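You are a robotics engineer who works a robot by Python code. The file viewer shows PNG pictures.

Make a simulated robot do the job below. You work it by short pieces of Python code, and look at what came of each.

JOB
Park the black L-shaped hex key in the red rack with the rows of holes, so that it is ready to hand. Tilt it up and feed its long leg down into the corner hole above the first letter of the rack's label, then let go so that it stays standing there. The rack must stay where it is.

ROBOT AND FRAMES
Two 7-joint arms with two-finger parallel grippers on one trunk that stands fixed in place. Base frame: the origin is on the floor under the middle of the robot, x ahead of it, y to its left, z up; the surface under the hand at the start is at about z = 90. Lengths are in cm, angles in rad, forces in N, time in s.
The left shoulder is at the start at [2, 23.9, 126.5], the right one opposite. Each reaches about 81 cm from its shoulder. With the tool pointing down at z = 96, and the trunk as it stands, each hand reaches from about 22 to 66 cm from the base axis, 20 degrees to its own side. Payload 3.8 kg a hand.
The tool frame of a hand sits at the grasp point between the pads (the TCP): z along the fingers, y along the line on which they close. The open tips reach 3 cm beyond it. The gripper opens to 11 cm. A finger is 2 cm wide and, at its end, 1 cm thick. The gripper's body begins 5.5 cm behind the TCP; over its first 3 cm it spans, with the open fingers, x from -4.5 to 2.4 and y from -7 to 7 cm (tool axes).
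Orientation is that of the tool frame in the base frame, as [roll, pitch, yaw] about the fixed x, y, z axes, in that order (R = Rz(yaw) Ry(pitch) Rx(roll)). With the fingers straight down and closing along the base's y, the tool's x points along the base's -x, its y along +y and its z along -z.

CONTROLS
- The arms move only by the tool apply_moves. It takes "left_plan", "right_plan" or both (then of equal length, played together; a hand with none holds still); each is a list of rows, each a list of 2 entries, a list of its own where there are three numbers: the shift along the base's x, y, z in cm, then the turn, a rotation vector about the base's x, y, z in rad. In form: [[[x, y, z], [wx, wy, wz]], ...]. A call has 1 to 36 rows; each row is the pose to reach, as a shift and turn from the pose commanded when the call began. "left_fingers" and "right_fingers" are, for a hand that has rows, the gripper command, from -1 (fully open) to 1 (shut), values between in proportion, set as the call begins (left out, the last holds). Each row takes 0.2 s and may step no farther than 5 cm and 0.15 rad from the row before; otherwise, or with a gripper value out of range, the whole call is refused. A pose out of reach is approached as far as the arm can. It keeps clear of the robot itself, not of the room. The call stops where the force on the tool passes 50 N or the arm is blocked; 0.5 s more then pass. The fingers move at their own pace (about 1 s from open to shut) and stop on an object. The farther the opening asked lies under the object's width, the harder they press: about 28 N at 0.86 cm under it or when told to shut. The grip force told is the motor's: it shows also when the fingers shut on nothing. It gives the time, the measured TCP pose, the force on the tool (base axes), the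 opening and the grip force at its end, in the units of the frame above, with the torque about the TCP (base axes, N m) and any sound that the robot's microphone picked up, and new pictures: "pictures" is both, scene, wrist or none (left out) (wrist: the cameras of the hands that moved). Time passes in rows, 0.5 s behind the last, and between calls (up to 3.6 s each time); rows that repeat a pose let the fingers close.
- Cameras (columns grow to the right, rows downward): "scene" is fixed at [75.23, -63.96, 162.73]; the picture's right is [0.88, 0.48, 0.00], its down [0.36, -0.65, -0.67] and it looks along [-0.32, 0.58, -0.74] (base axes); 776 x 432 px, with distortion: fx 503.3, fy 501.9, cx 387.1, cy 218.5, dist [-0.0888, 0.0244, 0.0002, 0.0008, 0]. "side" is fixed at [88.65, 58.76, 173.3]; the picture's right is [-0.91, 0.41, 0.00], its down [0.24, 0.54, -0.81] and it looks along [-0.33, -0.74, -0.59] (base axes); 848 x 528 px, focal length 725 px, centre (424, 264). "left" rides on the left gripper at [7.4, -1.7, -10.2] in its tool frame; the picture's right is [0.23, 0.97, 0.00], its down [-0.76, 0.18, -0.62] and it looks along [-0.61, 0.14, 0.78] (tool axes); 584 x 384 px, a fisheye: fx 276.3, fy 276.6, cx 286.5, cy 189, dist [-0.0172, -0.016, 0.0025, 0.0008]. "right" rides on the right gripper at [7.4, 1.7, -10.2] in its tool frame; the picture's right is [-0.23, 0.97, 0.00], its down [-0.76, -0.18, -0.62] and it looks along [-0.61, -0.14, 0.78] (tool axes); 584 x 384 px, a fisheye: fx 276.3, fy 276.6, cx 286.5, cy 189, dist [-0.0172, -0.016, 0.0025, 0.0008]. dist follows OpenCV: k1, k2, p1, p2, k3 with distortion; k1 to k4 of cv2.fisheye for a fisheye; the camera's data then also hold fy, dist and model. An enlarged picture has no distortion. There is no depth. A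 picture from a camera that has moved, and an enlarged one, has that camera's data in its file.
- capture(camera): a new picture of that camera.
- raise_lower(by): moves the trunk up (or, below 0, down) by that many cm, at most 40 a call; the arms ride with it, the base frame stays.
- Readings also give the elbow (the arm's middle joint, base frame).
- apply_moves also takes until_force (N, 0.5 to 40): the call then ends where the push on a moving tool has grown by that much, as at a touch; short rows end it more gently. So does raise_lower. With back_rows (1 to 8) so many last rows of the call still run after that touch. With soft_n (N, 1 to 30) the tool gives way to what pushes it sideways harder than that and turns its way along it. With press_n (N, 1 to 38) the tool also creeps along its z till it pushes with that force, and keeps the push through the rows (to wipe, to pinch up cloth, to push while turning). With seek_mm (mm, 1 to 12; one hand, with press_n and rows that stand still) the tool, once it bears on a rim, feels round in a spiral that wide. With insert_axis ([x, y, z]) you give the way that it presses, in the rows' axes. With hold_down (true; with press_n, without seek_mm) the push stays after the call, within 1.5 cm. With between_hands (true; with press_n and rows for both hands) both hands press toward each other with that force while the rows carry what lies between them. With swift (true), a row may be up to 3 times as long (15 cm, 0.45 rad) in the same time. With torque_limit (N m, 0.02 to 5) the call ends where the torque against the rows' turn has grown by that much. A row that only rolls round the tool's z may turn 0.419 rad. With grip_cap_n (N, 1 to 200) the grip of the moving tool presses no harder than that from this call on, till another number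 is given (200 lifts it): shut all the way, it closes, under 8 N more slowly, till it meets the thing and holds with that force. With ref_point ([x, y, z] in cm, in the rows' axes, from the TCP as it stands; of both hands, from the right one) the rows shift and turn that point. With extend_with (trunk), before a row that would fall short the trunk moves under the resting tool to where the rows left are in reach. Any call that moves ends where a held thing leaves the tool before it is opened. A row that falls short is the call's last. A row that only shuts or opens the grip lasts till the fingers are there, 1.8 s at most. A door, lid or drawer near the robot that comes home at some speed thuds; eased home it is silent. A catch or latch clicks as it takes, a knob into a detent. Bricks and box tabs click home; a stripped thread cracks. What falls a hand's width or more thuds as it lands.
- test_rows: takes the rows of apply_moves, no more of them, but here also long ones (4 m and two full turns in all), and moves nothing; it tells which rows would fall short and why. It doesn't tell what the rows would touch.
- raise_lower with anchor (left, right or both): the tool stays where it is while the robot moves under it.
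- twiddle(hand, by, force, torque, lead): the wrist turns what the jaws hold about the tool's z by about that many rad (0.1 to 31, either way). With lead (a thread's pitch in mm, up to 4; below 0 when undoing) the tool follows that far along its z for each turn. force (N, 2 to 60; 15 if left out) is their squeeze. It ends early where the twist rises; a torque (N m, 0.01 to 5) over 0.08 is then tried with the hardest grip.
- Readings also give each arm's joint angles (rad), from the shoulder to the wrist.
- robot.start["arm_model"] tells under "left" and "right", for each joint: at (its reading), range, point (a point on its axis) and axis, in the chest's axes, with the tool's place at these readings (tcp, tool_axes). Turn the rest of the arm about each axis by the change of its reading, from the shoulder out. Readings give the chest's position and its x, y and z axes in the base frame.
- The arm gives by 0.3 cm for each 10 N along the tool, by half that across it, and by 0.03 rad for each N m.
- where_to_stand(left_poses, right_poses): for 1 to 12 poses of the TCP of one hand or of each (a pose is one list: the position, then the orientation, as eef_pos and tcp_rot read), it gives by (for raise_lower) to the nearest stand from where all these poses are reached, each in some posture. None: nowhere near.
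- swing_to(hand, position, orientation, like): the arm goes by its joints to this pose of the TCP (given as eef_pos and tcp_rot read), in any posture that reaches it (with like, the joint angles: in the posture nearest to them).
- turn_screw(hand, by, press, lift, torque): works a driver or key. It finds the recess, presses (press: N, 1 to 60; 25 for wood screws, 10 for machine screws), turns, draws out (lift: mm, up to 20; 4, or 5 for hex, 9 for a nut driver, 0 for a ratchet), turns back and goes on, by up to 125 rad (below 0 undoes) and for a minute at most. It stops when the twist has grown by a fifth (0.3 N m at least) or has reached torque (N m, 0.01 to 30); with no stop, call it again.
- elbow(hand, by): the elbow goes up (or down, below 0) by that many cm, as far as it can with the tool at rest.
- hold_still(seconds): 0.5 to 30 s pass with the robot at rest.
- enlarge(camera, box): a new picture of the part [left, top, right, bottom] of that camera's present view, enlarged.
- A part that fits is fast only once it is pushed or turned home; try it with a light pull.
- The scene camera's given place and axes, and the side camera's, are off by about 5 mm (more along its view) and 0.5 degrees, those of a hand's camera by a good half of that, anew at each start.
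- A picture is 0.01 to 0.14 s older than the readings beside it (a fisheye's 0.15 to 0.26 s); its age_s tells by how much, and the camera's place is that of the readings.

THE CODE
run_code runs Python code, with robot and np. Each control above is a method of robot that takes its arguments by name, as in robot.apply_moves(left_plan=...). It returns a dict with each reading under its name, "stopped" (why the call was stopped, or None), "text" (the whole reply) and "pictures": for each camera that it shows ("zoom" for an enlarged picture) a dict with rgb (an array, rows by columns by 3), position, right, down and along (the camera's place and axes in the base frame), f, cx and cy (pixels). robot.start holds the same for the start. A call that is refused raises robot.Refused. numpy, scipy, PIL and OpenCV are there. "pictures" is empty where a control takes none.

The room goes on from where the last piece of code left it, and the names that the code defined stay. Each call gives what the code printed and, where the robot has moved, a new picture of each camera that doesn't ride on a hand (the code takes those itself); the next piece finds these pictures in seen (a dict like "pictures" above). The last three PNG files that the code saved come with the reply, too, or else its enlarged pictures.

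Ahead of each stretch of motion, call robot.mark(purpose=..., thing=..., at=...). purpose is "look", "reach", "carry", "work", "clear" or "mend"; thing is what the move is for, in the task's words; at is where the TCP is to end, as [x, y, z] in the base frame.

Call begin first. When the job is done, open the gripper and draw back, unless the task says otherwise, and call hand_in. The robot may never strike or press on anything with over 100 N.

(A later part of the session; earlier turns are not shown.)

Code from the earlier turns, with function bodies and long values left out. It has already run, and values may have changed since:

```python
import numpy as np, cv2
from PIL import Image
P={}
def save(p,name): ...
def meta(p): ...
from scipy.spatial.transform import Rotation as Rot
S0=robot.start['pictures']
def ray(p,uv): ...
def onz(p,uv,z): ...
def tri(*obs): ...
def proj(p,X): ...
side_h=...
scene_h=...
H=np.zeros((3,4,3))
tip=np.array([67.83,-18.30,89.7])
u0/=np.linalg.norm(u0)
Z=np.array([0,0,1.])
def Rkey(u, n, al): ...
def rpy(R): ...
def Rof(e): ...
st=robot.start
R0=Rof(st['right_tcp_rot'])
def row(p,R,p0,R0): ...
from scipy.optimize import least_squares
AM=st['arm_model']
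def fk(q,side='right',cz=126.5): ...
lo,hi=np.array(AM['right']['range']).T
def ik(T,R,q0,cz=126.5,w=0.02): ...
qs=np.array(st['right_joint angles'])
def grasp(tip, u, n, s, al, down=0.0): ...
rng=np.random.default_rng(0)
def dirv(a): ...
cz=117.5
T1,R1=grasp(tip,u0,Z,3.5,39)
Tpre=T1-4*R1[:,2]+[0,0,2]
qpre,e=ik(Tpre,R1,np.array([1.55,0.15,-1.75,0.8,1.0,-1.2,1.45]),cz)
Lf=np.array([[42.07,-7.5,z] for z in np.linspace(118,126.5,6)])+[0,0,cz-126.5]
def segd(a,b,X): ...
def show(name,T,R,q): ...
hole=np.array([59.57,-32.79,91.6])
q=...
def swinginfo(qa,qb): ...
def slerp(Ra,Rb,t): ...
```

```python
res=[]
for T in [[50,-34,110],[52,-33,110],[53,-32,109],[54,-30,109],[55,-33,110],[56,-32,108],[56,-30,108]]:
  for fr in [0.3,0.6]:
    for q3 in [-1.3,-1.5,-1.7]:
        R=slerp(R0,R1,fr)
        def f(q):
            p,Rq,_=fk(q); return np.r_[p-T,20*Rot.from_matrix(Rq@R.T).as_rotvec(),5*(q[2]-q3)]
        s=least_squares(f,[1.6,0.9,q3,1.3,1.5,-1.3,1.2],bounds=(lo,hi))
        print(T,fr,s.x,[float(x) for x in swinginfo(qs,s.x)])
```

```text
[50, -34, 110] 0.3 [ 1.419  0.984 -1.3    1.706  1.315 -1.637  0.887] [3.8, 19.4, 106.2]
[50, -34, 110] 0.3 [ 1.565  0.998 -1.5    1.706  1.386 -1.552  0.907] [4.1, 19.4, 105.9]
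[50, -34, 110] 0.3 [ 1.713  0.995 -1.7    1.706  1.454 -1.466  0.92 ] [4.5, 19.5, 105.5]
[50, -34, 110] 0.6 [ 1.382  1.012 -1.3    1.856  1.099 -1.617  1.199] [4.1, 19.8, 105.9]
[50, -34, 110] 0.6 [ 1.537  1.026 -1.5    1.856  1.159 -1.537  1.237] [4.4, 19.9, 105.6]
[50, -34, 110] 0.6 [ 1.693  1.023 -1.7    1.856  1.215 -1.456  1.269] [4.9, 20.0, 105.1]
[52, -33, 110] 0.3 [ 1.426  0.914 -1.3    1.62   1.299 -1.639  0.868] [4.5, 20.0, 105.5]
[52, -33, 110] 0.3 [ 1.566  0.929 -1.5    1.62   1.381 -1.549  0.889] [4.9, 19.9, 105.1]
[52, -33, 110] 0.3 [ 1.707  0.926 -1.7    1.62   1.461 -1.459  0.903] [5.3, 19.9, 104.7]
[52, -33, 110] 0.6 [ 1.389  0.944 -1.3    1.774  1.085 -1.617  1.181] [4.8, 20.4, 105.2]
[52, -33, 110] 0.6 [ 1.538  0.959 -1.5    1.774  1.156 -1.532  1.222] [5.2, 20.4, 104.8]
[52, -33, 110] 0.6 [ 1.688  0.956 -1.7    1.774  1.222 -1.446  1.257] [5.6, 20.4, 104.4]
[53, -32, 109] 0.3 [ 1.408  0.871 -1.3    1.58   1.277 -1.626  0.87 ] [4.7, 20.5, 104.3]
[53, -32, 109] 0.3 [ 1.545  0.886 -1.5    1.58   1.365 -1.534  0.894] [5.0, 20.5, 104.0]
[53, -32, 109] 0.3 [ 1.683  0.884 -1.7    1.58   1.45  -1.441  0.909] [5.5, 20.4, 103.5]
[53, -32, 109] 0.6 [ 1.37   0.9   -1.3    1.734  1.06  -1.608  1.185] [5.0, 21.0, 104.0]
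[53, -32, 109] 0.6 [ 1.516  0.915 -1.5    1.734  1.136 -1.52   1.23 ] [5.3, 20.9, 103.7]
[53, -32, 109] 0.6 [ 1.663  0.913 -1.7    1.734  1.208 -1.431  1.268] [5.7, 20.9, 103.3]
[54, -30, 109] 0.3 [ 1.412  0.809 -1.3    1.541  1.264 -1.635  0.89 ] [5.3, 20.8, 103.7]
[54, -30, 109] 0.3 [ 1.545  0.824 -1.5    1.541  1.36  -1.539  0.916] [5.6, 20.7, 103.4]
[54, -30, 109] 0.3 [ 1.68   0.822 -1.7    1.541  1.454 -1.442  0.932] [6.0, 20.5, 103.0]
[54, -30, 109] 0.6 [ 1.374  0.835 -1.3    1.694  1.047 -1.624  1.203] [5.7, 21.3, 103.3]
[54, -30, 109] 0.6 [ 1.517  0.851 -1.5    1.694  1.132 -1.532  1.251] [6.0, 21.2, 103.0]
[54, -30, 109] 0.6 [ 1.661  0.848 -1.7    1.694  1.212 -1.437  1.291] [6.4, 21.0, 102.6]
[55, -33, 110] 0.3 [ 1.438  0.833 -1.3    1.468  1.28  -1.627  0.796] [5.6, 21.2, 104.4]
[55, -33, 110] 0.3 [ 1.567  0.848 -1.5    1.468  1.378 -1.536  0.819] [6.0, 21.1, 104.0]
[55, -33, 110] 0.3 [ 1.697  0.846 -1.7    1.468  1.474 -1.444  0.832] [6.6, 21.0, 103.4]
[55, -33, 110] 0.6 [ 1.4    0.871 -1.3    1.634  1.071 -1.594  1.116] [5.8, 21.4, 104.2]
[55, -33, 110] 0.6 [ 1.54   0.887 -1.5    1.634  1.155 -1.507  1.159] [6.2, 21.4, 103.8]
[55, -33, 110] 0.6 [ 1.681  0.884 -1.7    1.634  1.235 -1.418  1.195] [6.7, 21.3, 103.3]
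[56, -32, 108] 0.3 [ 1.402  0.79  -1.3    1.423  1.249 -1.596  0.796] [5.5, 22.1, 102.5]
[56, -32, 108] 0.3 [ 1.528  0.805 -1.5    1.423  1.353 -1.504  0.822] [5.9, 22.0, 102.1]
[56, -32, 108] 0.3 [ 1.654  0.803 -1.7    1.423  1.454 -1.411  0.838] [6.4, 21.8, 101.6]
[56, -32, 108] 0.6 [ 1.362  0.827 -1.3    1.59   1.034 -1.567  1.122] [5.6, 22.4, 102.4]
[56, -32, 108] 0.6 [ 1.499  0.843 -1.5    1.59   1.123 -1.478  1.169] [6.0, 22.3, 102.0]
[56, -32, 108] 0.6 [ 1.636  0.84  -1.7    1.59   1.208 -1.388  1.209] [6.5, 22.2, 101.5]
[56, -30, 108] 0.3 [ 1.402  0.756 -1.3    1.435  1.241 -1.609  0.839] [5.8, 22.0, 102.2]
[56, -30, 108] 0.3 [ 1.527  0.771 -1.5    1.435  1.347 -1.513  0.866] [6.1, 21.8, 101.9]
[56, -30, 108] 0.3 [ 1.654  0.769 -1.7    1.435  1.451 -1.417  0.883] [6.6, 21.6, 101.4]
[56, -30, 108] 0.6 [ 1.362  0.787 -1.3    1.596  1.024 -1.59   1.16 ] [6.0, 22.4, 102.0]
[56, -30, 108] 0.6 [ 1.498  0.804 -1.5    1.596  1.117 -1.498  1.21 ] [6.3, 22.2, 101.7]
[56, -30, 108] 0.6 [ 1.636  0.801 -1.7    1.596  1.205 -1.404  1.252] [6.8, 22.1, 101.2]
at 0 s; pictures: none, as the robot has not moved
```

```python
Ts=np.array([51,-33,111.]);Rs=slerp(R0,R1,0.5)
qsw,e=ik(Ts,Rs,np.array([1.56,0.98,-1.5,1.78,1.23,-1.55,1.15]));print(qsw,e,swinginfo(qs,qsw))
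robot.mark(purpose='reach',thing='black L-shaped hex key',at=[51,-33,102])
r=robot.swing_to(hand='right',position=list(Ts),orientation=list(map(float,rpy(Rs))),like=list(map(float,qsw)))
print(r['text'])
if r['stopped'] is None:
    r=robot.raise_lower(by=-9);print(r['text'])
last=r
```

```text
[ 1.567  0.976 -1.493  1.771  1.249 -1.553  1.126] 1.1212439804797589e-06 (np.float64(5.0), np.float64(19.5), np.float64(106.0))
t: 4.3
left_eef_pos: [42.04, -1.49, 121.03]
left_tcp_rot: [-3.141, 0.0, -3.141]
left_contact_force: [0.1, 0.1, -0.8]
left_moment: [0.0, 0.04, 0.01]
left_opening: 10.99
left_grip_force: 0.2
left_joint angles: [1.564, 0.105, -1.126, 1.504, 1.532, -2.014, 1.389]
left_elbow: [34.17, 24.61, 127.32]
right_eef_pos: [50.91, -33.06, 111.04]
right_tcp_rot: [-3.077, 0.343, 2.813]
right_contact_force: [-0.7, -0.7, 0.1]
right_moment: [0.02, 0.03, 0.02]
right_opening: 11.0
right_grip_force: 0.0
right_joint angles: [1.532, 0.974, -1.442, 1.772, 1.232, -1.578, 1.119]
right_elbow: [22.82, -48.7, 125.76]
trunk travel left (down, up): [-36.2, 20.8]
chest position: [-0.06, -0.05, 126.41]
chest axes: [[1.0, 0.0, 0.0003], [0.0, 1.0, 0.0001], [-0.0003, -0.0001, 1.0]]
t: 5.9
left_eef_pos: [42.02, -1.36, 112.11]
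left_tcp_rot: [-3.141, 0.0, -3.141]
left_contact_force: [-0.3, 0.1, 0.2]
left_moment: [-0.01, 0.03, -0.02]
left_opening: 10.99
left_grip_force: 0.1
left_joint angles: [1.566, 0.105, -1.126, 1.503, 1.532, -2.014, 1.389]
left_elbow: [33.96, 24.46, 118.51]
right_eef_pos: [51.09, -32.97, 101.85]
right_tcp_rot: [-3.078, 0.343, 2.813]
right_contact_force: [-0.4, 0.5, 1.3]
right_moment: [-0.02, 0.0, 0.01]
right_opening: 11.0
right_grip_force: 0.0
right_joint angles: [1.517, 0.974, -1.419, 1.773, 1.227, -1.588, 1.115]
right_elbow: [22.26, -48.84, 116.63]
trunk travel left (down, up): [-27.2, 29.8]
chest position: [0.01, -0.07, 117.32]
chest axes: [[1.0, 0.0, 0.0], [0.0, 1.0, 0.0001], [0.0, -0.0001, 1.0]]
at 6 s; pictures: scene, side
```

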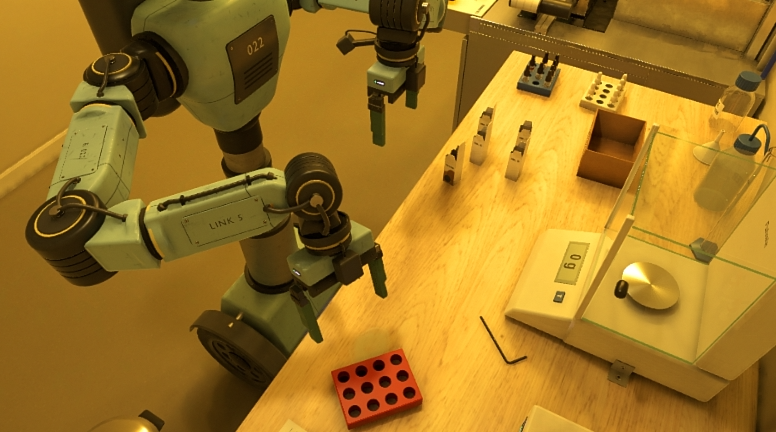

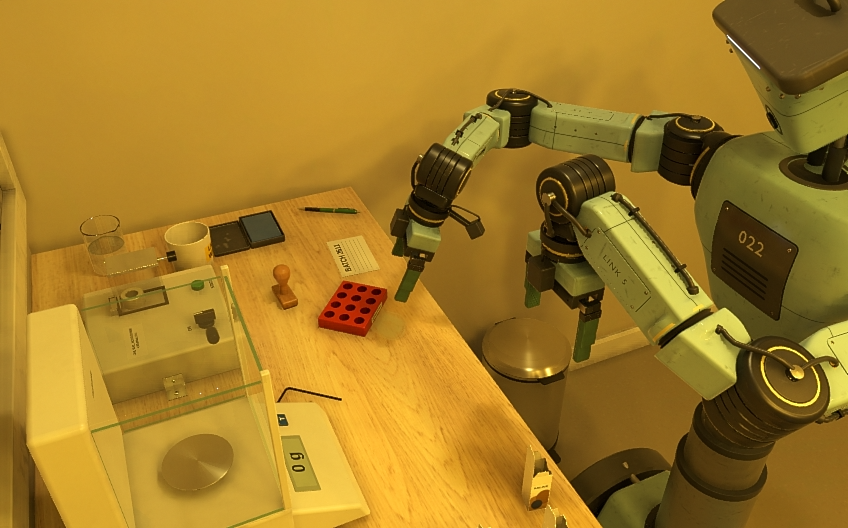

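```python
def pose(r): return np.array(r['right_eef_pos'],float),Rof(r['right_tcp_rot'])
def zoom(cam,box): return robot.enlarge(camera=cam,box=[int(b) for b in box])['pictures']['zoom']
def zoom_at(cam,X,w,base=None):
    base=base or S0[cam]; u,v=proj(base,X)[0]; hh,ww=base['rgb'].shape[:2]; h=w*hh/ww
    u=np.clip(u,w/2,ww-w/2);v=np.clip(v,h/2,hh-h/2)
    return zoom(cam,[u-w/2,v-h/2,u+w/2,v+h/2])
def tips(r):
    T,R=pose(r);o=r['right_opening']/2
    return np.array([T+R@[x,sy*(o+dy),3] for sy in (-1,1) for x in (-1,1) for dy in (0,1)])
def overlay(p,Xs,name,gain=1.0):
    im=np.ascontiguousarray((255*(np.asarray(p['rgb'])/255.)**(1/gain)).astype(np.uint8))
    if Xs is not None:
        for u,v in proj(p,Xs):
            if abs(u)<5000 and abs(v)<5000: cv2.circle(im,(int(round(u)),int(round(v))),2,(0,255,255),-1)
    Image.fromarray(im).save(name)
P['r1']=robot.capture(camera='right')['pictures']['right'];r1=last
overlay(P['r1'],np.r_[H.reshape(-1,3),tips(last),tip[None]],'a.png')
P['sc1']=zoom_at('scene',pose(last)[0],170);overlay(P['sc1'],tips(last),'b.png',1.4)
P['si1']=zoom_at('side',pose(last)[0],150);overlay(P['si1'],tips(last),'c.png',1.4)
```

```text
at 6 s; pictures: a.png, b.png, c.png
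```

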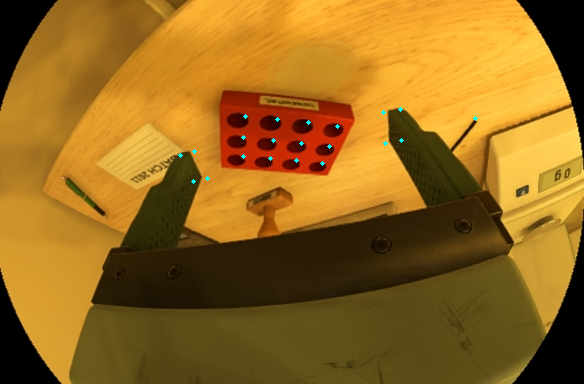

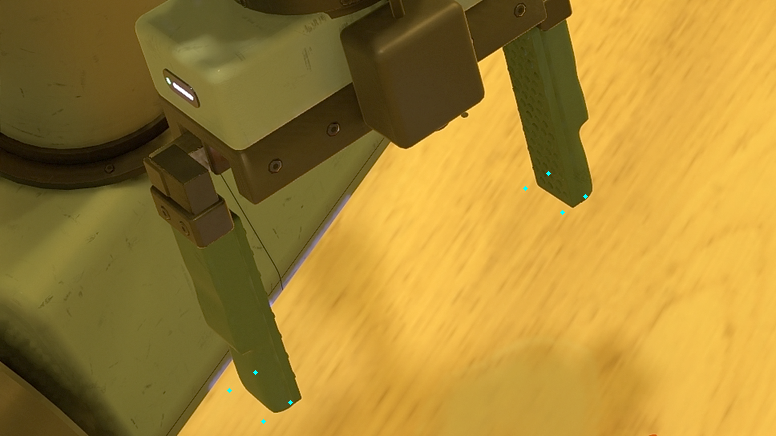

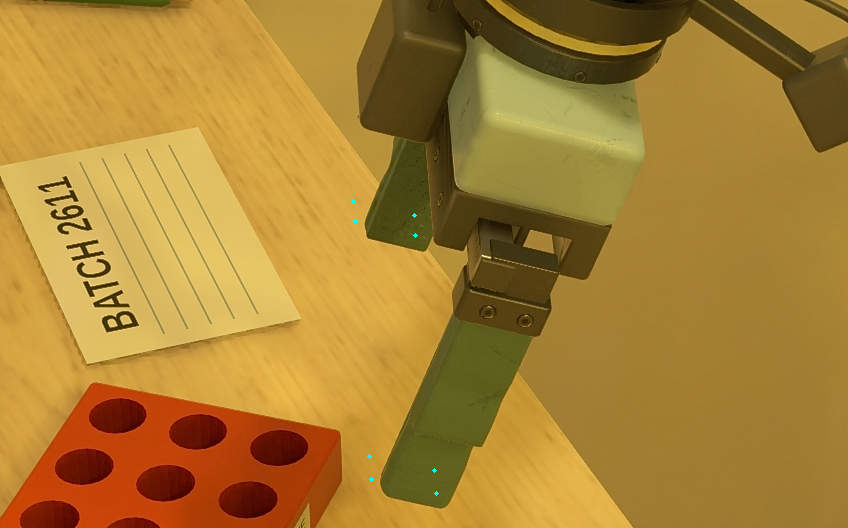

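```python
P['r1_rack']=zoom('right',[205,75,370,185]);overlay(P['r1_rack'],None,'a.png',1.2);print(meta(P['r1_rack']),P['r1_rack']['rgb'].shape)
P['r1_fl']=zoom('right',[135,140,235,206]);overlay(P['r1_fl'],tips(last),'b.png',1.6);print(meta(P['r1_fl']))
P['r1_fr']=zoom('right',[370,90,500,176]);overlay(P['r1_fr'],tips(last),'c.png',1.6);print(meta(P['r1_fr']))
```

```text
{'position': array([ 41.85, -27.47, 109.15]), 'right': array([0.536, 0.844, 0.021]), 'down': array([ 0.433, -0.295,  0.852]), 'along': array([ 0.725, -0.448, -0.524]), 'f': 886.3, 'cx': 287.9, 'cy': 500.0, 'age_s': 0.244} (584, 584, 3)
{'position': array([ 41.85, -27.47, 109.15]), 'right': array([0.536, 0.844, 0.021]), 'down': array([ 0.433, -0.295,  0.852]), 'along': array([ 0.725, -0.448, -0.524]), 'f': 1341.8, 'cx': 837.6, 'cy': 380.8, 'age_s': 0.244}
{'position': array([ 41.85, -27.47, 109.15]), 'right': array([0.536, 0.844, 0.021]), 'down': array([ 0.433, -0.295,  0.852]), 'along': array([ 0.725, -0.448, -0.524]), 'f': 765.6, 'cx': -239.3, 'cy': 501.2, 'age_s': 0.244}
at 6 s; pictures: a.png, b.png, c.png
```

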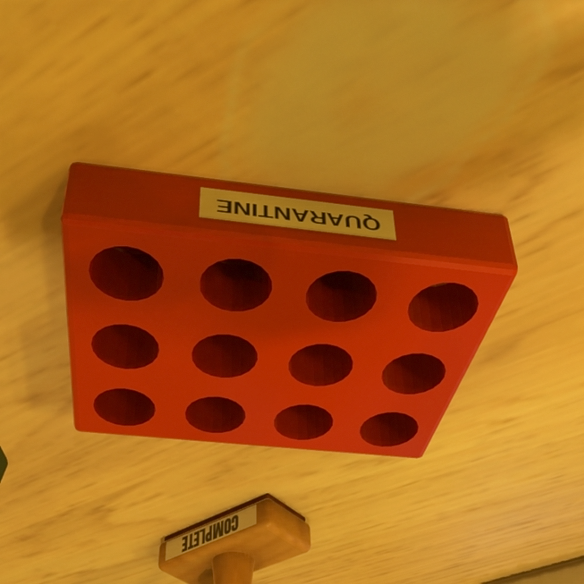

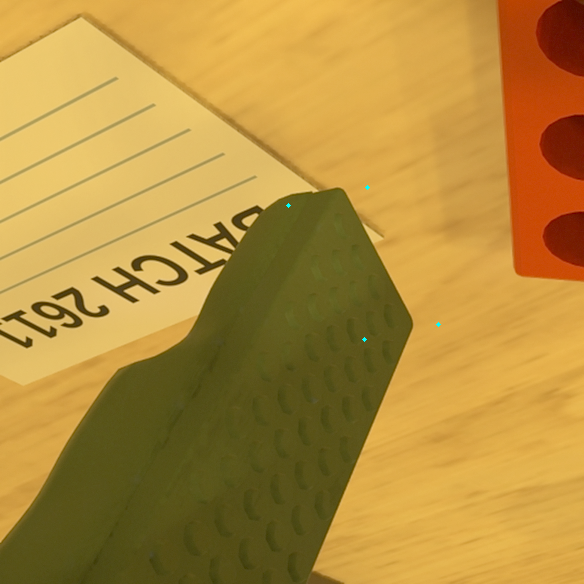

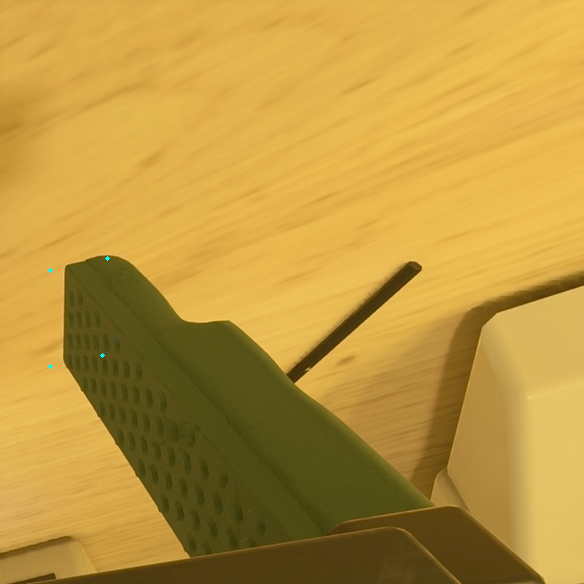

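```python
r1_h=[[(443,307),(341,296),(236,285),(126,273)],[(414,373),(321,364),(224,355),(125,346)],[(389,429),(303,422),(215,414),(124,407)]]
OBS=[]  # (cam, pic, reading, pointname, uv, sigma_px)
for i in range(3):
    for j in range(4):
        OBS+= [('side',P['side_rack'],None,f'h{i}{j}',side_h[i][j],1.5),('scene',P['scene_rack'],None,f'h{i}{j}',scene_h[i][j],1.5),('right',P['r1_rack'],r1,f'h{i}{j}',r1_h[i][j],2.5)]
OBS+=[('side',P['side_key'],None,'tip',(682,322),2),('scene',P['scene_key'],None,'tip',(253,88),2),('right',P['r1_fr'],r1,'tip',(416,265),3),
      ('side',P['side_key'],None,'mark',(453,264),2),('scene',P['scene_key'],None,'mark',(328,210),2),('right',P['r1_fr'],r1,'mark',(309,371),3),
      ('side',P['side_key'],None,'bend',(245,231),3),('scene',P['scene_key'],None,'bend',(404,339),3),
      ('side',P['side_rack'],None,'rb',(200,387),2),('scene',P['scene_rack'],None,'rb',(573,309),2),
      ('side',P['si1'],None,'card1',(199,128),1.5),('right',P['r1_fl'],r1,'card1',(81,15),4),
      ('side',P['si1'],None,'card2',(301,319),1.5),('right',P['r1_fl'],r1,'card2',(382,240),4)]
FOBS=[('right',P['r1_fl'],r1,(1,-1),(343,187),2),('right',P['r1_fl'],r1,(-1,-1),(414,325),2),('right',P['r1_fr'],r1,(1,1),(65,265),2),('right',P['r1_fr'],r1,(-1,1),(64,361),2),
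      ('side',P['si1'],r1,(-1,-1),(365,238),2.5),('side',P['si1'],r1,(1,-1),(427,252),2.5),
      ('scene',P['sc1'],r1,(1,1),(537,184),2.5),('scene',P['sc1'],r1,(-1,1),(573,208),2.5),('scene',P['sc1'],r1,(-1,-1),(302,398),2.5),
      ('side',P['side_hand'],st,(-1,-1),(303,394),2.5),('side',P['side_hand'],st,(1,-1),(341,387),2.5),
      ('scene',P['scene_hand'],st,(-1,-1),(361,388),3),('scene',P['scene_hand'],st,(1,1),(497,192),3),('scene',P['scene_hand'],st,(-1,1),(532,208),3)]
CAL={c:np.zeros(6) for c in ('scene','side','right')}
def corr(cam,p,cal=None):
    d=(cal or CAL)[cam]; A=np.stack([p['right'],p['down'],p['along']],1)
    B=A@Rot.from_rotvec(d[3:]).as_matrix(); q=dict(p)
    q['position']=np.array(p['position'])+A@d[:3];q['right'],q['down'],q['along']=B.T
    return q
def bundle():
    global CAL,PT,FP
    names=sorted({o[3] for o in OBS})
    X0=np.array([tri(*[(o[1],o[4]) for o in OBS if o[3]==n])[0] for n in names])
    def un(x): return {'scene':x[:6],'side':x[6:12],'right':x[12:18]},x[18:21],dict(zip(names,x[21:].reshape(-1,3)))
    def f(x):
        cal,fp,pt=un(x);res=[]
        for c,p,r,n,uv,s in OBS: res+=list((proj(corr(c,p,cal),pt[n])[0]-uv)/s)
        for c,p,r,(sx,sy),uv,s in FOBS:
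            T,R=pose(r);X=T+R@[sx*(1+fp[0]),sy*(r['right_opening']/2+fp[1]),3+fp[2]]
            res+=list((proj(corr(c,p,cal),X)[0]-uv)/s)
        res+=list(x[:6]/[.4,.4,.7,.007,.007,.007])+list(x[6:12]/[.4,.4,.7,.007,.007,.007])+list(x[12:18]/[.2,.2,.3,.004,.004,.004])+list(fp/[.1,.3,.15])
        return np.array(res)
    s=least_squares(f,np.r_[np.zeros(21),X0.ravel()],x_scale='jac')
    CAL,FP,PT=un(s.x);print('rms',np.sqrt(np.mean(s.fun**2)),'max',np.abs(s.fun).max());print(CAL,FP)
    print('finger res',s.fun[2*len(OBS):-21].reshape(-1,2).round(1).tolist())
bundle()
for k,v in PT.items(): print(k,v)
```

```text
rms 5.566796955699523 max 35.8417977412449
{'scene': array([ 1.246,  0.024, -2.282, -0.002, -0.019,  0.012]), 'side': array([-0.133, -6.791,  0.393, -0.049, -0.003, -0.002]), 'right': array([ 1.216, -0.554, -0.438, -0.025, -0.06 , -0.026])} [0.055 0.53  0.385]
finger res [[-0.6, -1.6], [1.1, -4.0], [-2.9, 3.2], [-2.1, 4.0], [0.4, -0.9], [1.1, -0.8], [5.5, -4.2], [6.2, -4.1], [-0.5, 0.9], [1.4, -0.8], [2.2, -1.5], [-1.4, 1.3], [0.9, -1.7], [1.5, -1.9]]
bend [ 75.081 -25.272  90.049]
card1 [ 50.265 -57.893  89.027]
card2 [ 52.367 -42.36   95.062]
h00 [ 59.617 -33.778  91.65 ]
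h01 [ 57.751 -35.893  91.541]
h02 [ 55.857 -38.001  91.457]
h03 [ 53.943 -40.136  91.353]
h10 [ 61.76  -35.682  91.628]
h11 [ 59.877 -37.794  91.539]
h12 [ 57.981 -39.905  91.435]
h13 [ 56.076 -42.029  91.364]
h20 [ 63.864 -37.587  91.633]
h21 [ 61.994 -39.686  91.552]
h22 [ 60.101 -41.78   91.444]
h23 [ 58.201 -43.899  91.359]
mark [ 71.597 -22.53   90.239]
rb [ 66.036 -37.469  89.329]
tip [ 67.917 -19.457  89.994]
at 6 s; pictures: none, as the robot has not moved
```

```python
OBS=[o for o in OBS if not o[3].startswith('card')]
bundle()
for k,v in PT.items(): print(k,v)
```

```text
rms 0.3675481824148137 max 2.312359825620552
{'scene': array([-0.256, -0.351, -1.619, -0.001,  0.   ,  0.003]), 'side': array([-0.019, -0.133, -1.07 ,  0.004, -0.002,  0.   ]), 'right': array([ 0.037, -0.015,  0.381, -0.001, -0.   , -0.002])} [-0.018  0.125 -0.053]
finger res [[-0.5, 0.1], [0.5, -0.2], [0.2, -0.3], [-0.1, 0.2], [0.1, 0.1], [-1.1, 0.0], [0.2, 0.5], [0.2, 0.2], [0.2, 0.3], [0.6, -0.5], [0.1, -0.5], [-0.2, -0.7], [-0.4, -0.3], [-0.3, -0.6]]
bend [ 75.046 -24.49   90.006]
h00 [ 59.553 -33.298  91.998]
h01 [ 57.688 -35.415  91.98 ]
h02 [ 55.809 -37.511  91.986]
h03 [ 53.926 -39.62   91.976]
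h10 [ 61.68  -35.172  91.99 ]
h11 [ 59.799 -37.29   91.985]
h12 [ 57.916 -39.396  91.967]
h13 [ 56.037 -41.503  91.981]
h20 [ 63.77  -37.06   92.012]
h21 [ 61.902 -39.169  92.012]
h22 [ 60.021 -41.263  91.987]
h23 [ 58.145 -43.37   91.985]
mark [ 71.618 -21.708  90.257]
rb [ 65.947 -36.956  89.8  ]
tip [ 67.985 -18.638  90.002]
at 6 s; pictures: none, as the robot has not moved
```

```python
tip=PT['tip'].copy();hole=PT['h00'].copy()
def gcmd(o): return float(1-2*o/11)
def rows_from(fn,p0,R0,vmax=3.0,wmax=0.12,nmin=2):
    for n in range(nmin,37):
        ts=np.arange(n+1)/n; ss=0.5*ts+0.5*(3*ts**2-2*ts**3)
        ps=[fn(s) for s in ss]
        dv=max(np.linalg.norm(b[0]-a[0]) for a,b in zip(ps,ps[1:]));dw=max(Rot.from_matrix(b[1]@a[1].T).magnitude() for a,b in zip(ps,ps[1:]))
        if dv<=vmax and dw<=wmax: break
    return [row(p,R,p0,R0) for p,R in ps[1:]]
def bez(pts,s):
    pts=[np.array(p,float) for p in pts]
    while len(pts)>1: pts=[a*(1-s)+b*s for a,b in zip(pts,pts[1:])]
    return pts[0]
def rep(r):
    print('\n'.join(l for l in r['text'].split('\n') if not l.startswith(('left_','chest axes','trunk'))))
T1,R1=grasp(tip,u0,Z,3.3,39)
pa,Ra=pose(last);Tp=T1+[0,0,1.2]
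rows=rows_from(lambda s:(bez([pa,Tp+[-2,0,6],Tp],s),slerp(Ra,R1,min(1,s/0.8))),pa,Ra)
t=robot.test_rows(right_plan=rows+[row(T1-[0,0,0.4],R1,pa,Ra)]);print(len(rows),t['text'])
if 'fall short' not in t['text'] or 'no row' in t['text']:
    robot.mark(purpose='reach',thing='black L-shaped hex key',at=list(map(float,T1)))
    last=robot.apply_moves(right_plan=rows,right_fingers=gcmd(2.2),pictures='wrist');rep(last);print(Tp,rpy(R1))
    r2=last;P['r2']=robot.capture(camera='right')['pictures']['right']
    overlay(corr('right',P['r2']),np.r_[tips(last),[PT['tip'],PT['mark'],PT['bend']]],'a.png')
    P['r2z']=zoom('right',[220,70,370,220]);overlay(corr('right',P['r2z']),np.r_[tips(last),[PT['tip'],PT['mark'],PT['bend']]],'b.png',1.4)
```

```text
13 every row is in reach
t: 9.0
right_eef_pos: [69.73, -20.09, 94.36]
right_tcp_rot: [3.139, 0.676, 2.442]
right_contact_force: [-0.2, 0.2, -0.1]
right_moment: [-0.06, 0.02, 0.02]
right_opening: 2.25
right_grip_force: 0.2
right_joint angles: [1.424, 0.148, -1.555, 0.709, 0.813, -1.29, 1.401]
right_elbow: [33.81, -25.73, 112.74]
right joints allow a turn about the tool's z of: [1.745, -4.538]
chest position: [0.01, 0.03, 117.49]
[ 69.66  -20.048  94.163] [3.142 0.681 2.442]
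at 9 s; pictures: scene, side, a.png, b.png
```

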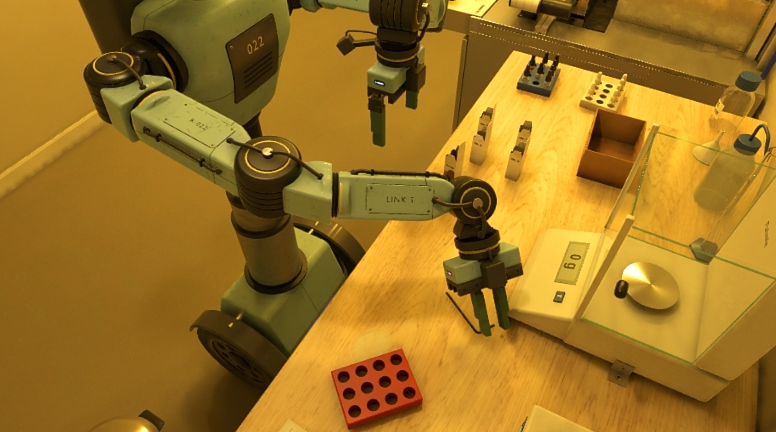

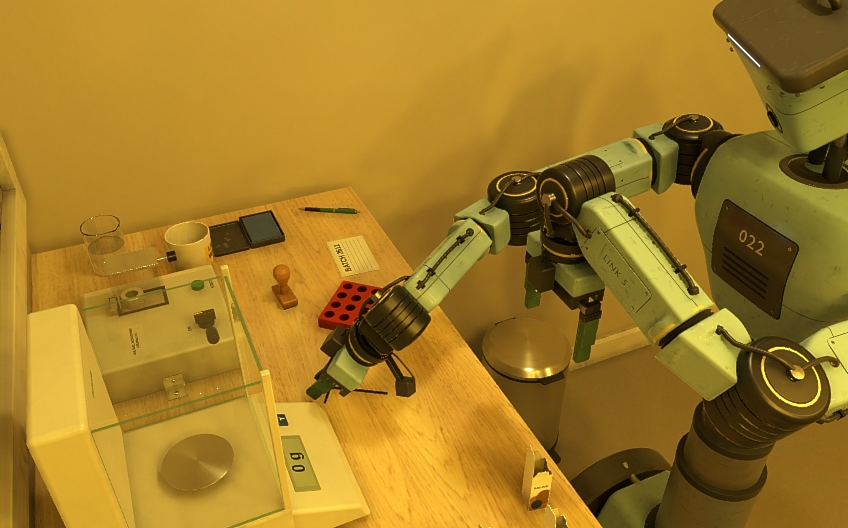

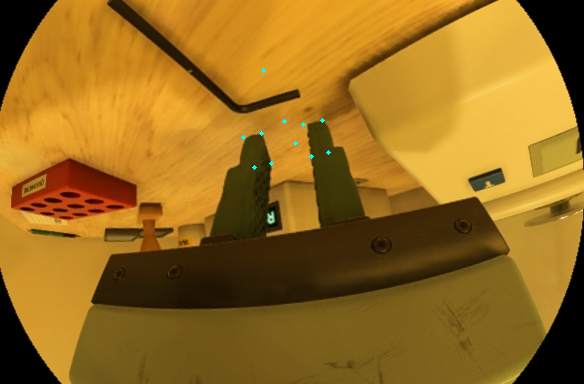

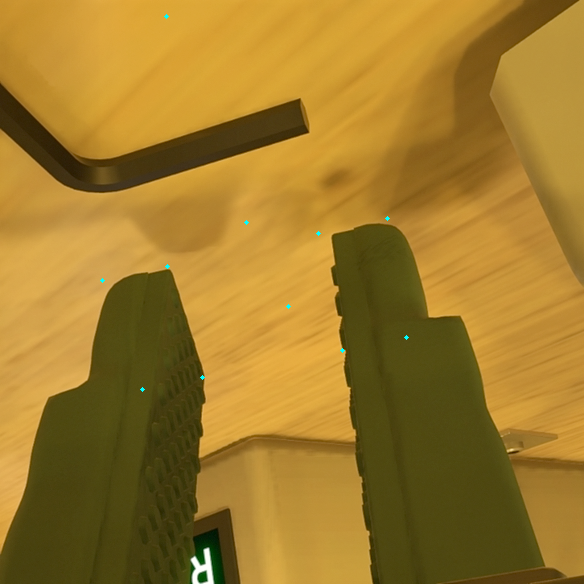

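```python
print(last['text'])
P['scene_key2']=zoom('scene',[425,280,525,345]);overlay(P['scene_key2'],None,'a.png',1.2)
P['side_key2']=zoom('side',[305,365,405,425]);overlay(P['side_key2'],None,'b.png',1.2)
P['scene_rack2']=zoom('scene',[315,335,445,432]);overlay(corr('scene',P['scene_rack2']),[PT[f'h{i}{j}'] for i in range(3) for j in range(4)],'c.png')
```

```text
t: 9.0
left_eef_pos: [42.17, -1.34, 111.86]
left_tcp_rot: [-3.141, 0.0, -3.141]
left_contact_force: [1.0, -0.3, 0.4]
left_moment: [-0.04, 0.0, -0.01]
left_opening: 10.99
left_grip_force: 0.1
left_joint angles: [1.56, 0.106, -1.129, 1.506, 1.531, -2.011, 1.389]
left_elbow: [34.14, 24.83, 118.32]
right_eef_pos: [69.73, -20.09, 94.36]
right_tcp_rot: [3.139, 0.676, 2.442]
right_contact_force: [-0.2, 0.2, -0.1]
right_moment: [-0.06, 0.02, 0.02]
right_opening: 2.25
right_grip_force: 0.2
right_joint angles: [1.424, 0.148, -1.555, 0.709, 0.813, -1.29, 1.401]
right_elbow: [33.81, -25.73, 112.74]
right joints allow a turn about the tool's z of: [1.745, -4.538]
trunk travel left (down, up): [-27.2, 29.8]
chest position: [0.01, 0.03, 117.49]
chest axes: [[1.0, 0.0, 0.0], [0.0, 1.0, 0.0], [0.0, 0.0, 1.0]]
at 9 s; pictures: a.png, b.png, c.png
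```

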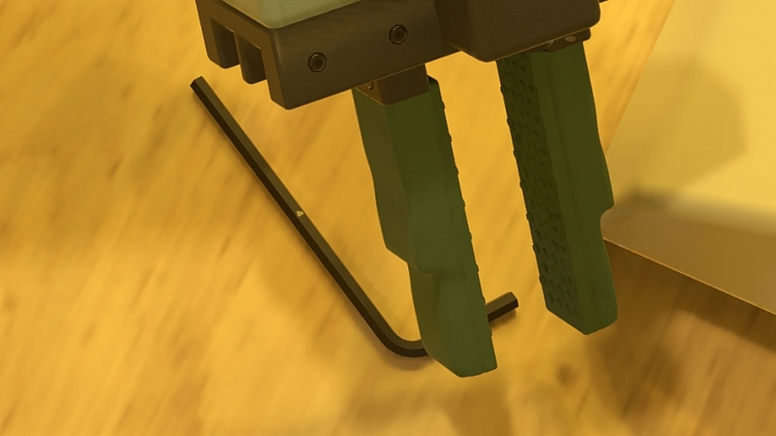

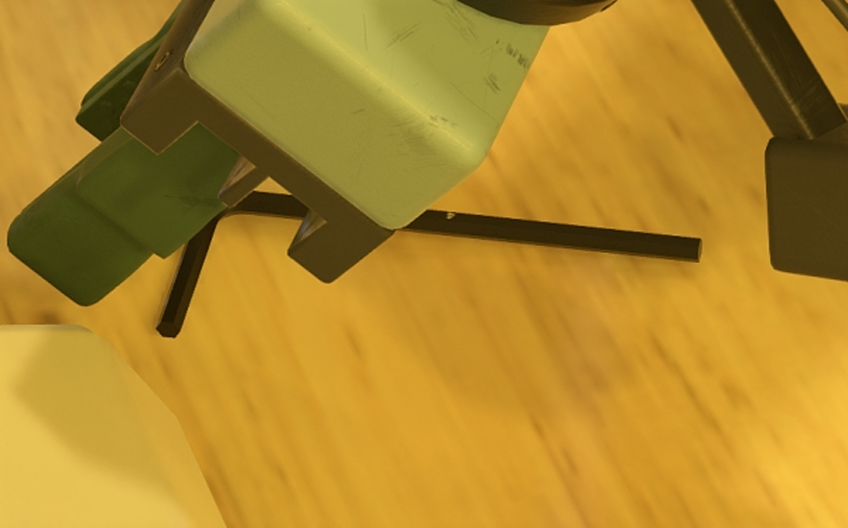

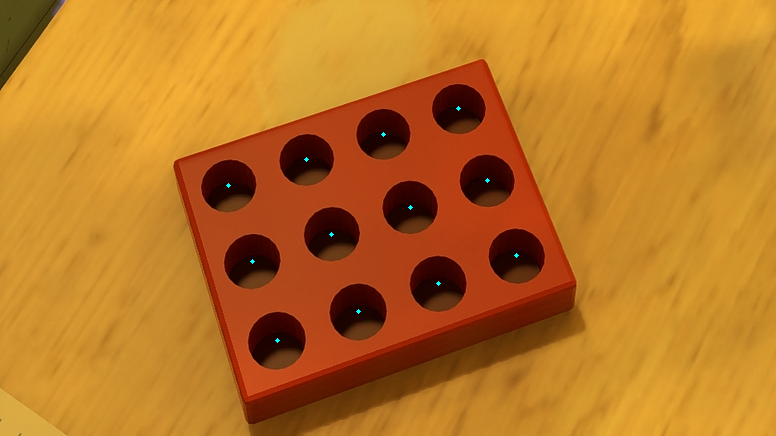

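```python
OBS+=[('side',P['side_key2'],None,'tip2',(700,250),2),('scene',P['scene_key2'],None,'tip2',(196,81),2),('right',P['r2'],r2,'tip2',(113,1),3),
      ('side',P['side_key2'],None,'mark2',(451,215),2),('scene',P['scene_key2'],None,'mark2',(299,213),2),('right',P['r2'],r2,'mark2',(190.5,72.5),1),
      ('side',P['side_key2'],None,'se2',(168,332),2.5),('scene',P['scene_key2'],None,'se2',(515,299),2.5),('right',P['r2z'],r2,'se2',(304,116),3),
      ('scene',P['scene_key'],None,'knot',(368,194),3),('right',P['r2z'],r2,'knot',(335,180),4),('right',P['r1_fr'],r1,'knot',(346,358),3)]
FOBS+=[('right',P['r2z'],r2,(1,-1),(171,269),3),('right',P['r2z'],r2,(1,1),(332,234),3),('scene',P['scene_key2'],r2,(1,1),(547,311),3),('scene',P['scene_key2'],r2,(-1,1),(586,336),3),('scene',P['scene_key2'],r2,(-1,-1),(497,369),3)]
bundle()
for k in ['h00','rb','knot','tip2','mark2','se2']: print(k,PT[k])
sc=corr('scene',P['scene_key2'])
tip=PT['tip2'].copy();mk=onz(sc,(381,327),tip[2]);u0=tip-mk;u0/=np.linalg.norm(u0);v0=np.array([u0[1],-u0[0],0])
print(u0,np.degrees(np.arctan2(u0[1],u0[0])),(tip-PT['se2'])@u0,(PT['se2']-tip)@v0,(PT['mark2']-tip)@v0)
cz=117.4;qn=np.array(last['right_joint angles'])
for s in [5,6,7,8]:
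  for al in [-25,-15,0,15,25]:
    T,R=grasp(tip,u0,Z,s,al);W=T-19*R[:,2];print(s,al,W,np.hypot(W[0]-2,W[1]+23.9).round(1))
```

```text
rms 0.5706703804478175 max 3.4027090960365265
{'scene': array([-0.447, -0.348, -1.316, -0.   ,  0.001,  0.001]), 'side': array([-0.09 , -0.369, -0.511,  0.003, -0.001, -0.   ]), 'right': array([-0.051,  0.003,  0.281, -0.005,  0.003, -0.001])} [-0.018  0.123 -0.158]
finger res [[0.8, 0.1], [1.7, -0.4], [0.8, -0.2], [0.4, 0.1], [-0.1, 0.6], [-1.1, 0.6], [0.5, 0.9], [0.7, 0.7], [0.1, 1.0], [0.5, -1.0], [0.1, -1.1], [-0.5, -0.8], [-0.3, -0.7], [-0.2, -0.9], [-3.4, 0.4], [-1.0, 0.1], [-1.0, -0.9], [-0.6, -0.3], [-1.3, -0.0]]
h00 [ 59.474 -33.264  92.212]
rb [ 65.837 -36.894  90.032]
knot [ 72.322 -20.354  90.081]
tip2 [ 60.845 -16.991  90.246]
mark2 [ 64.853 -19.511  90.505]
se2 [ 70.503 -19.111  90.257]
[-0.844  0.536  0.   ] 147.5756090793849 9.28884425243088 3.388963085616843 0.022109216599810355
5 -25 [ 72.149 -24.172 110.607] 70.1
5 -15 [ 69.057 -22.207 111.755] 67.1
5 0 [ 65.066 -19.672 112.246] 63.2
5 15 [ 61.075 -17.137 111.755] 59.5
5 25 [ 57.982 -15.173 110.607] 56.7
6 -25 [ 72.993 -24.708 110.607] 71.0
6 -15 [ 69.901 -22.744 111.755] 67.9
6 0 [ 65.91  -20.208 112.246] 64.0
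6 15 [ 61.919 -17.673 111.755] 60.2
6 25 [ 58.827 -15.709 110.607] 57.4
7 -25 [ 73.837 -25.244 110.607] 71.8
7 -15 [ 70.745 -23.28  111.755] 68.7
7 0 [ 66.754 -20.745 112.246] 64.8
7 15 [ 62.763 -18.209 111.755] 61.0
7 25 [ 59.671 -16.245 110.607] 58.2
8 -25 [ 74.681 -25.78  110.607] 72.7
8 -15 [ 71.589 -23.816 111.755] 69.6
8 0 [ 67.598 -21.281 112.246] 65.7
8 15 [ 63.607 -18.746 111.755] 61.8
8 25 [ 60.515 -16.781 110.607] 58.9
at 9 s; pictures: none, as the robot has not moved
```

```python
hole=PT['h00'].copy()
FL=np.diag([-1.,-1,1])
def graspf(*a,**k):
    T,R=grasp(*a,**k);return T,R@FL
SG,AL=6.3,16
T1,R1=graspf(tip,u0,Z,SG,AL)
pa,Ra=pose(last);Tp=T1+[0,0,1.0]
Rn=R1@FL
def appr(s):
    R=slerp(Ra,Rn,s)
    c=bez([pa+3*Ra[:,2],pa+3*Ra[:,2]+[-2,0,3],Tp+3*Rn[:,2]+[-0.5,0,2.5],Tp+3*Rn[:,2]],s)
    return c-3*R[:,2],R@Rot.from_rotvec([0,0,-np.pi*s]).as_matrix()
rowsA=rows_from(appr,pa,Ra,wmax=0.147)
q=qn.copy()
for s in np.linspace(0,1,7): q=show('a',*appr(s),q)
q=show('g',T1,R1,q)
def keypose(tp,az,beta):
    a=dirv(az);b=np.radians(beta)
    return graspf(tp,-Z*np.cos(b)-a*np.sin(b),Z*np.sin(b)-a*np.cos(b),SG,AL)
To,Ro=keypose(hole+[0,0,1.2],-38,31)
def carry(s): return bez([T1,T1+[-1,0,9],To+[0,0,5],To],s),slerp(R1,Ro,s)
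for s in np.linspace(0.2,1,5): q=show('c',*carry(s),q)
Ti,Ri=keypose(hole-[0,0,1.8]-0.55*dirv(-38),-38,31);q=show('in',Ti,Ri,q)
t=robot.test_rows(right_plan=rowsA+[row(T1-[0,0,0.5],R1,pa,Ra)]+[row(*carry(s),pa,Ra) for s in (0.25,0.5,0.75,1)]+[row(Ti,Ri,pa,Ra)]);print(len(rowsA),t['text'])
```

```text
a T [ 69.73 -20.09  94.36] q [ 1.426  0.146 -1.554  0.702  0.813 -1.286  1.395] e 0.0 wrist [ 60.604 -12.47  109.181] elb [ 33.995 -25.643 112.781] left 14.0 cam [ 61.506 -10.981  97.69 ]
a T [ 68.794 -20.183  95.657] q [ 1.471  0.197 -1.586  0.782  0.927 -1.32   0.845] e 0.0 wrist [ 60.324 -13.345 111.23 ] elb [ 34.029 -27.295 114.147] left 15.0 cam [ 58.207 -14.534  99.864]
a T [ 67.858 -20.233  96.347] q [ 1.505  0.235 -1.613  0.834  1.031 -1.339  0.292] e 0.0 wrist [ 60.1   -14.19  112.604] elb [ 33.965 -28.504 115.17 ] left 15.7 cam [ 56.792 -18.718 102.424]
a T [ 67.031 -20.262  96.497] q [ 1.527  0.26  -1.634  0.859  1.125 -1.347 -0.268] e 0.0 wrist [ 60.037 -15.024 113.369] elb [ 33.876 -29.312 115.813] left 16.4 cam [ 57.685 -22.533 104.815]
a T [ 66.42  -20.292  96.178] q [ 1.536  0.271 -1.647  0.852  1.209 -1.346 -0.843] e 0.0 wrist [ 60.24  -15.864 113.591] elb [ 33.824 -29.672 116.062] left 17.0 cam [ 60.623 -25.031 106.455]
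a T [ 66.133 -20.344  95.458] q [ 1.531  0.264 -1.649  0.804  1.284 -1.342 -1.439] e 0.0 wrist [ 60.811 -16.728 113.335] elb [ 33.859 -29.437 115.914] left 17.6 cam [ 64.765 -25.602 106.954]
a T [ 66.276 -20.441  94.406] q [ 1.514  0.226 -1.639  0.689  1.353 -1.337 -2.072] e 0.0 wrist [ 61.854 -17.634 112.669] elb [ 34.017 -28.232 115.38 ] left 17.9 cam [ 68.996 -24.183 106.25 ]
g T [ 66.276 -20.441  93.406] q [ 1.498  0.221 -1.642  0.678  1.349 -1.32  -2.074] e 0.0 wrist [ 61.854 -17.634 111.669] elb [ 34.003 -28.06  114.86 ] left 17.9 cam [ 68.996 -24.183 105.25 ]
c T [ 65.234 -21.814  98.085] q [ 1.59   0.381 -1.701  1.066  1.17  -1.349 -1.801] e 0.0 wrist [ 57.919 -16.812 114.892] elb [ 33.017 -33.154 117.605] left 17.2 cam [ 65.845 -24.134 110.572]
c T [ 63.618 -25.086 101.25 ] q [ 1.652  0.525 -1.755  1.352  0.974 -1.388 -1.617] e 0.0 wrist [ 53.753 -18.057 115.888] elb [ 31.299 -37.526 119.256] left 15.7 cam [ 62.082 -25.903 113.846]
c T [ 61.889 -28.992 102.79 ] q [ 1.679  0.654 -1.816  1.566  0.75  -1.427 -1.473] e 0.0 wrist [ 49.928 -20.19  114.641] elb [ 29.251 -41.213 119.65 ] left 14.9 cam [ 58.261 -28.287 114.956]
c T [ 60.513 -32.264 102.595] q [ 1.663  0.74  -1.891  1.697  0.494 -1.47  -1.334] e 0.0 wrist [ 46.996 -22.019 111.159] elb [ 27.687 -43.533 118.832] left 15.3 cam [ 54.935 -30.084 113.812]
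c T [ 59.951 -33.637 100.554] q [ 1.595  0.737 -1.977  1.714  0.23  -1.538 -1.177] e 0.0 wrist [ 45.487 -22.34  105.471] elb [ 27.717 -43.537 116.85 ] left 15.6 cam [ 52.65  -30.09  110.342]
in T [ 59.517 -33.298  97.554] q [ 1.539  0.715 -1.996  1.691  0.192 -1.541 -1.123] e 0.0 wrist [ 45.054 -22.001 102.471] elb [ 28.063 -42.975 115.354] left 16.2 cam [ 52.216 -29.751 107.342]
28 right hand would fall short: row 27, 28, 29, 30, 31, 32, 33, 34 (row 27: joint 2, 7 at its end (1 is at the shoulder); short by 0.1 cm and 0.698 rad; another posture of the arm reaches the last pose; with extend_with the robot looks for a place from which the rows are in reach)
at 9 s; pictures: scene, side
```

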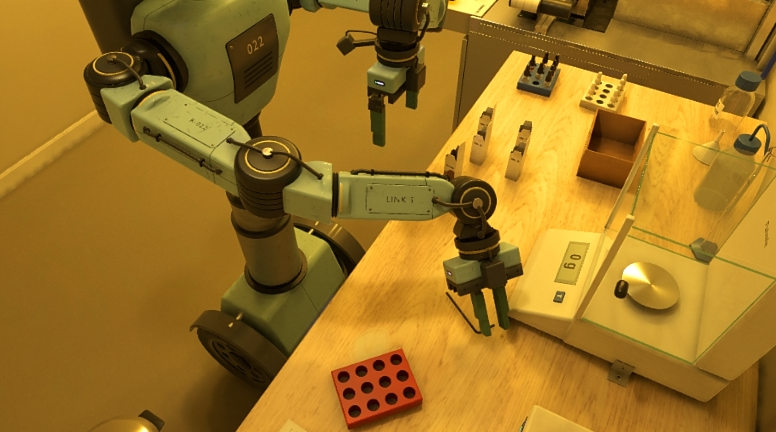

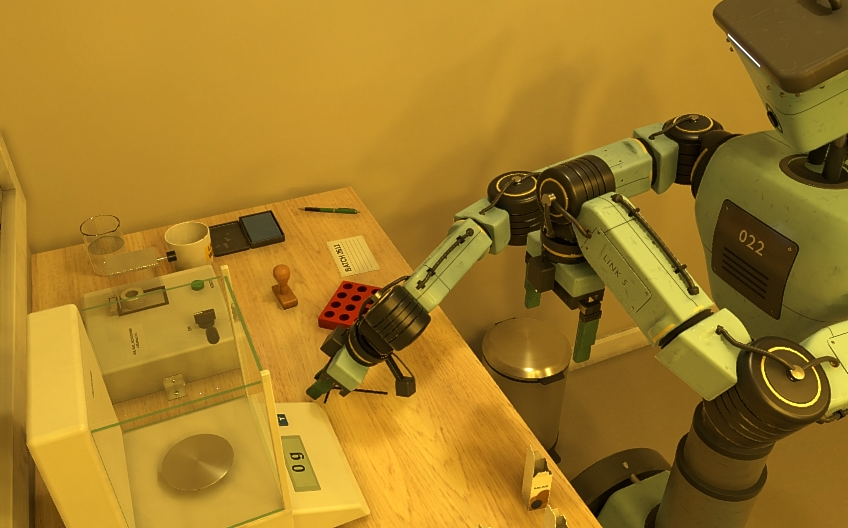

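```python
def unwrap(rows):
    out=[];prev=np.zeros(3)
    for p,w in rows:
        w=np.array(w);n=np.linalg.norm(w)
        if n>1e-6:
            w2=w-2*np.pi*w/n
            if np.linalg.norm(w2-prev)<np.linalg.norm(w-prev): w=w2
        out.append([p,list(map(float,w))]);prev=w
    return out
allrows=unwrap(rowsA+[row(T1-[0,0,0.5],R1,pa,Ra)]+[row(*carry(s),pa,Ra) for s in (0.25,0.5,0.75,1)]+[row(Ti,Ri,pa,Ra)])
print([round(float(np.linalg.norm(w)),2) for p,w in allrows])
print(robot.test_rows(right_plan=allrows)['text'])
```

```text
[0.06, 0.14, 0.23, 0.33, 0.43, 0.55, 0.67, 0.79, 0.93, 1.06, 1.21, 1.35, 1.49, 1.64, 1.79, 1.93, 2.07, 2.21, 2.35, 2.48, 2.61, 2.73, 2.84, 2.94, 3.04, 3.12, 3.2, 3.26, 3.26, 3.24, 3.21, 3.19, 3.16, 3.16]
every row is in reach
at 9 s; pictures: scene, side
```

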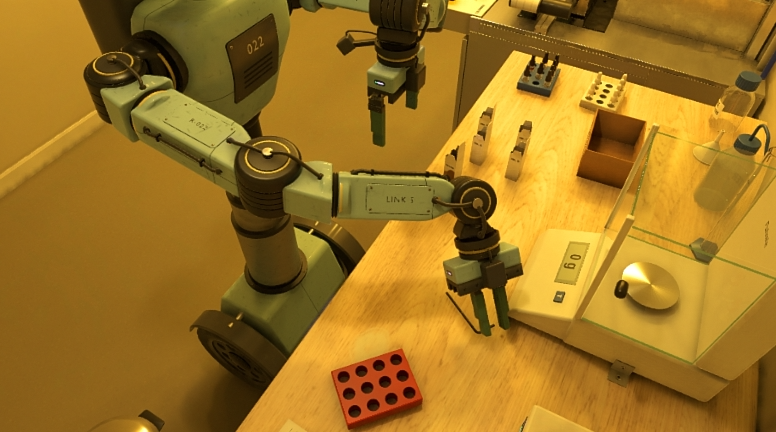

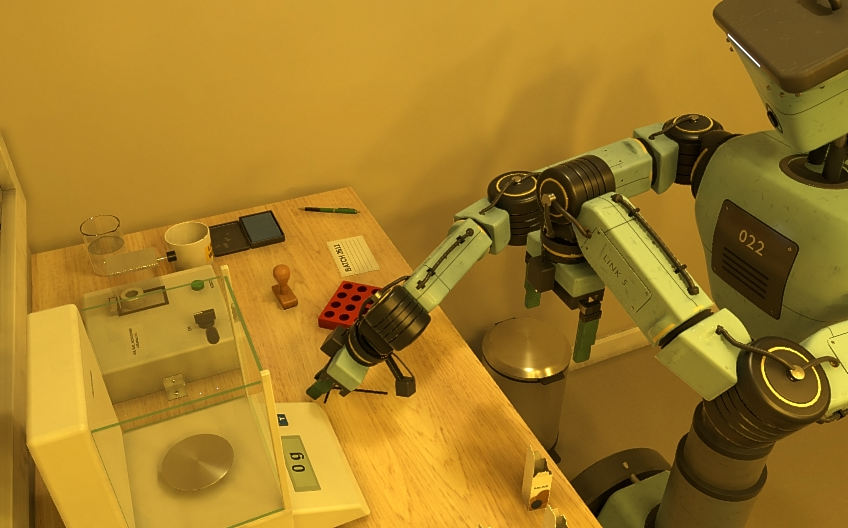

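```python
robot.mark(purpose='reach',thing='black L-shaped hex key',at=list(map(float,T1)))
last=robot.apply_moves(right_plan=unwrap(rowsA));rep(last);print(Tp,rpy(R1))
r3=last;P['r3']=robot.capture(camera='right')['pictures']['right']
KP=[PT['tip2'],PT['mark2'],PT['se2']]
overlay(corr('right',P['r3']),np.r_[tips(last),KP],'a.png')
P['r3z']=zoom('right',[210,70,370,230]);overlay(corr('right',P['r3z']),np.r_[tips(last),KP],'b.png',1.4)
P['sc3']=zoom('scene',[425,280,525,345]);overlay(corr('scene',P['sc3']),np.r_[tips(last),KP],'c.png',1.3)
```

```text
t: 15.2
right_eef_pos: [66.21, -20.46, 94.38]
right_tcp_rot: [-3.136, -0.276, -0.569]
right_contact_force: [0.0, -0.6, 0.6]
right_moment: [-0.04, 0.0, -0.01]
right_opening: 2.25
right_grip_force: 0.1
right_joint angles: [1.522, 0.236, -1.66, 0.705, 1.374, -1.328, -2.065]
right_elbow: [33.92, -28.55, 115.68]
right joints allow a turn about the tool's z of: [5.061, -0.873]
chest position: [-0.01, 0.0, 117.45]
[ 66.276 -20.441  94.406] [ 3.142 -0.279 -0.566]
at 15 s; pictures: scene, side, a.png, b.png, c.png
```

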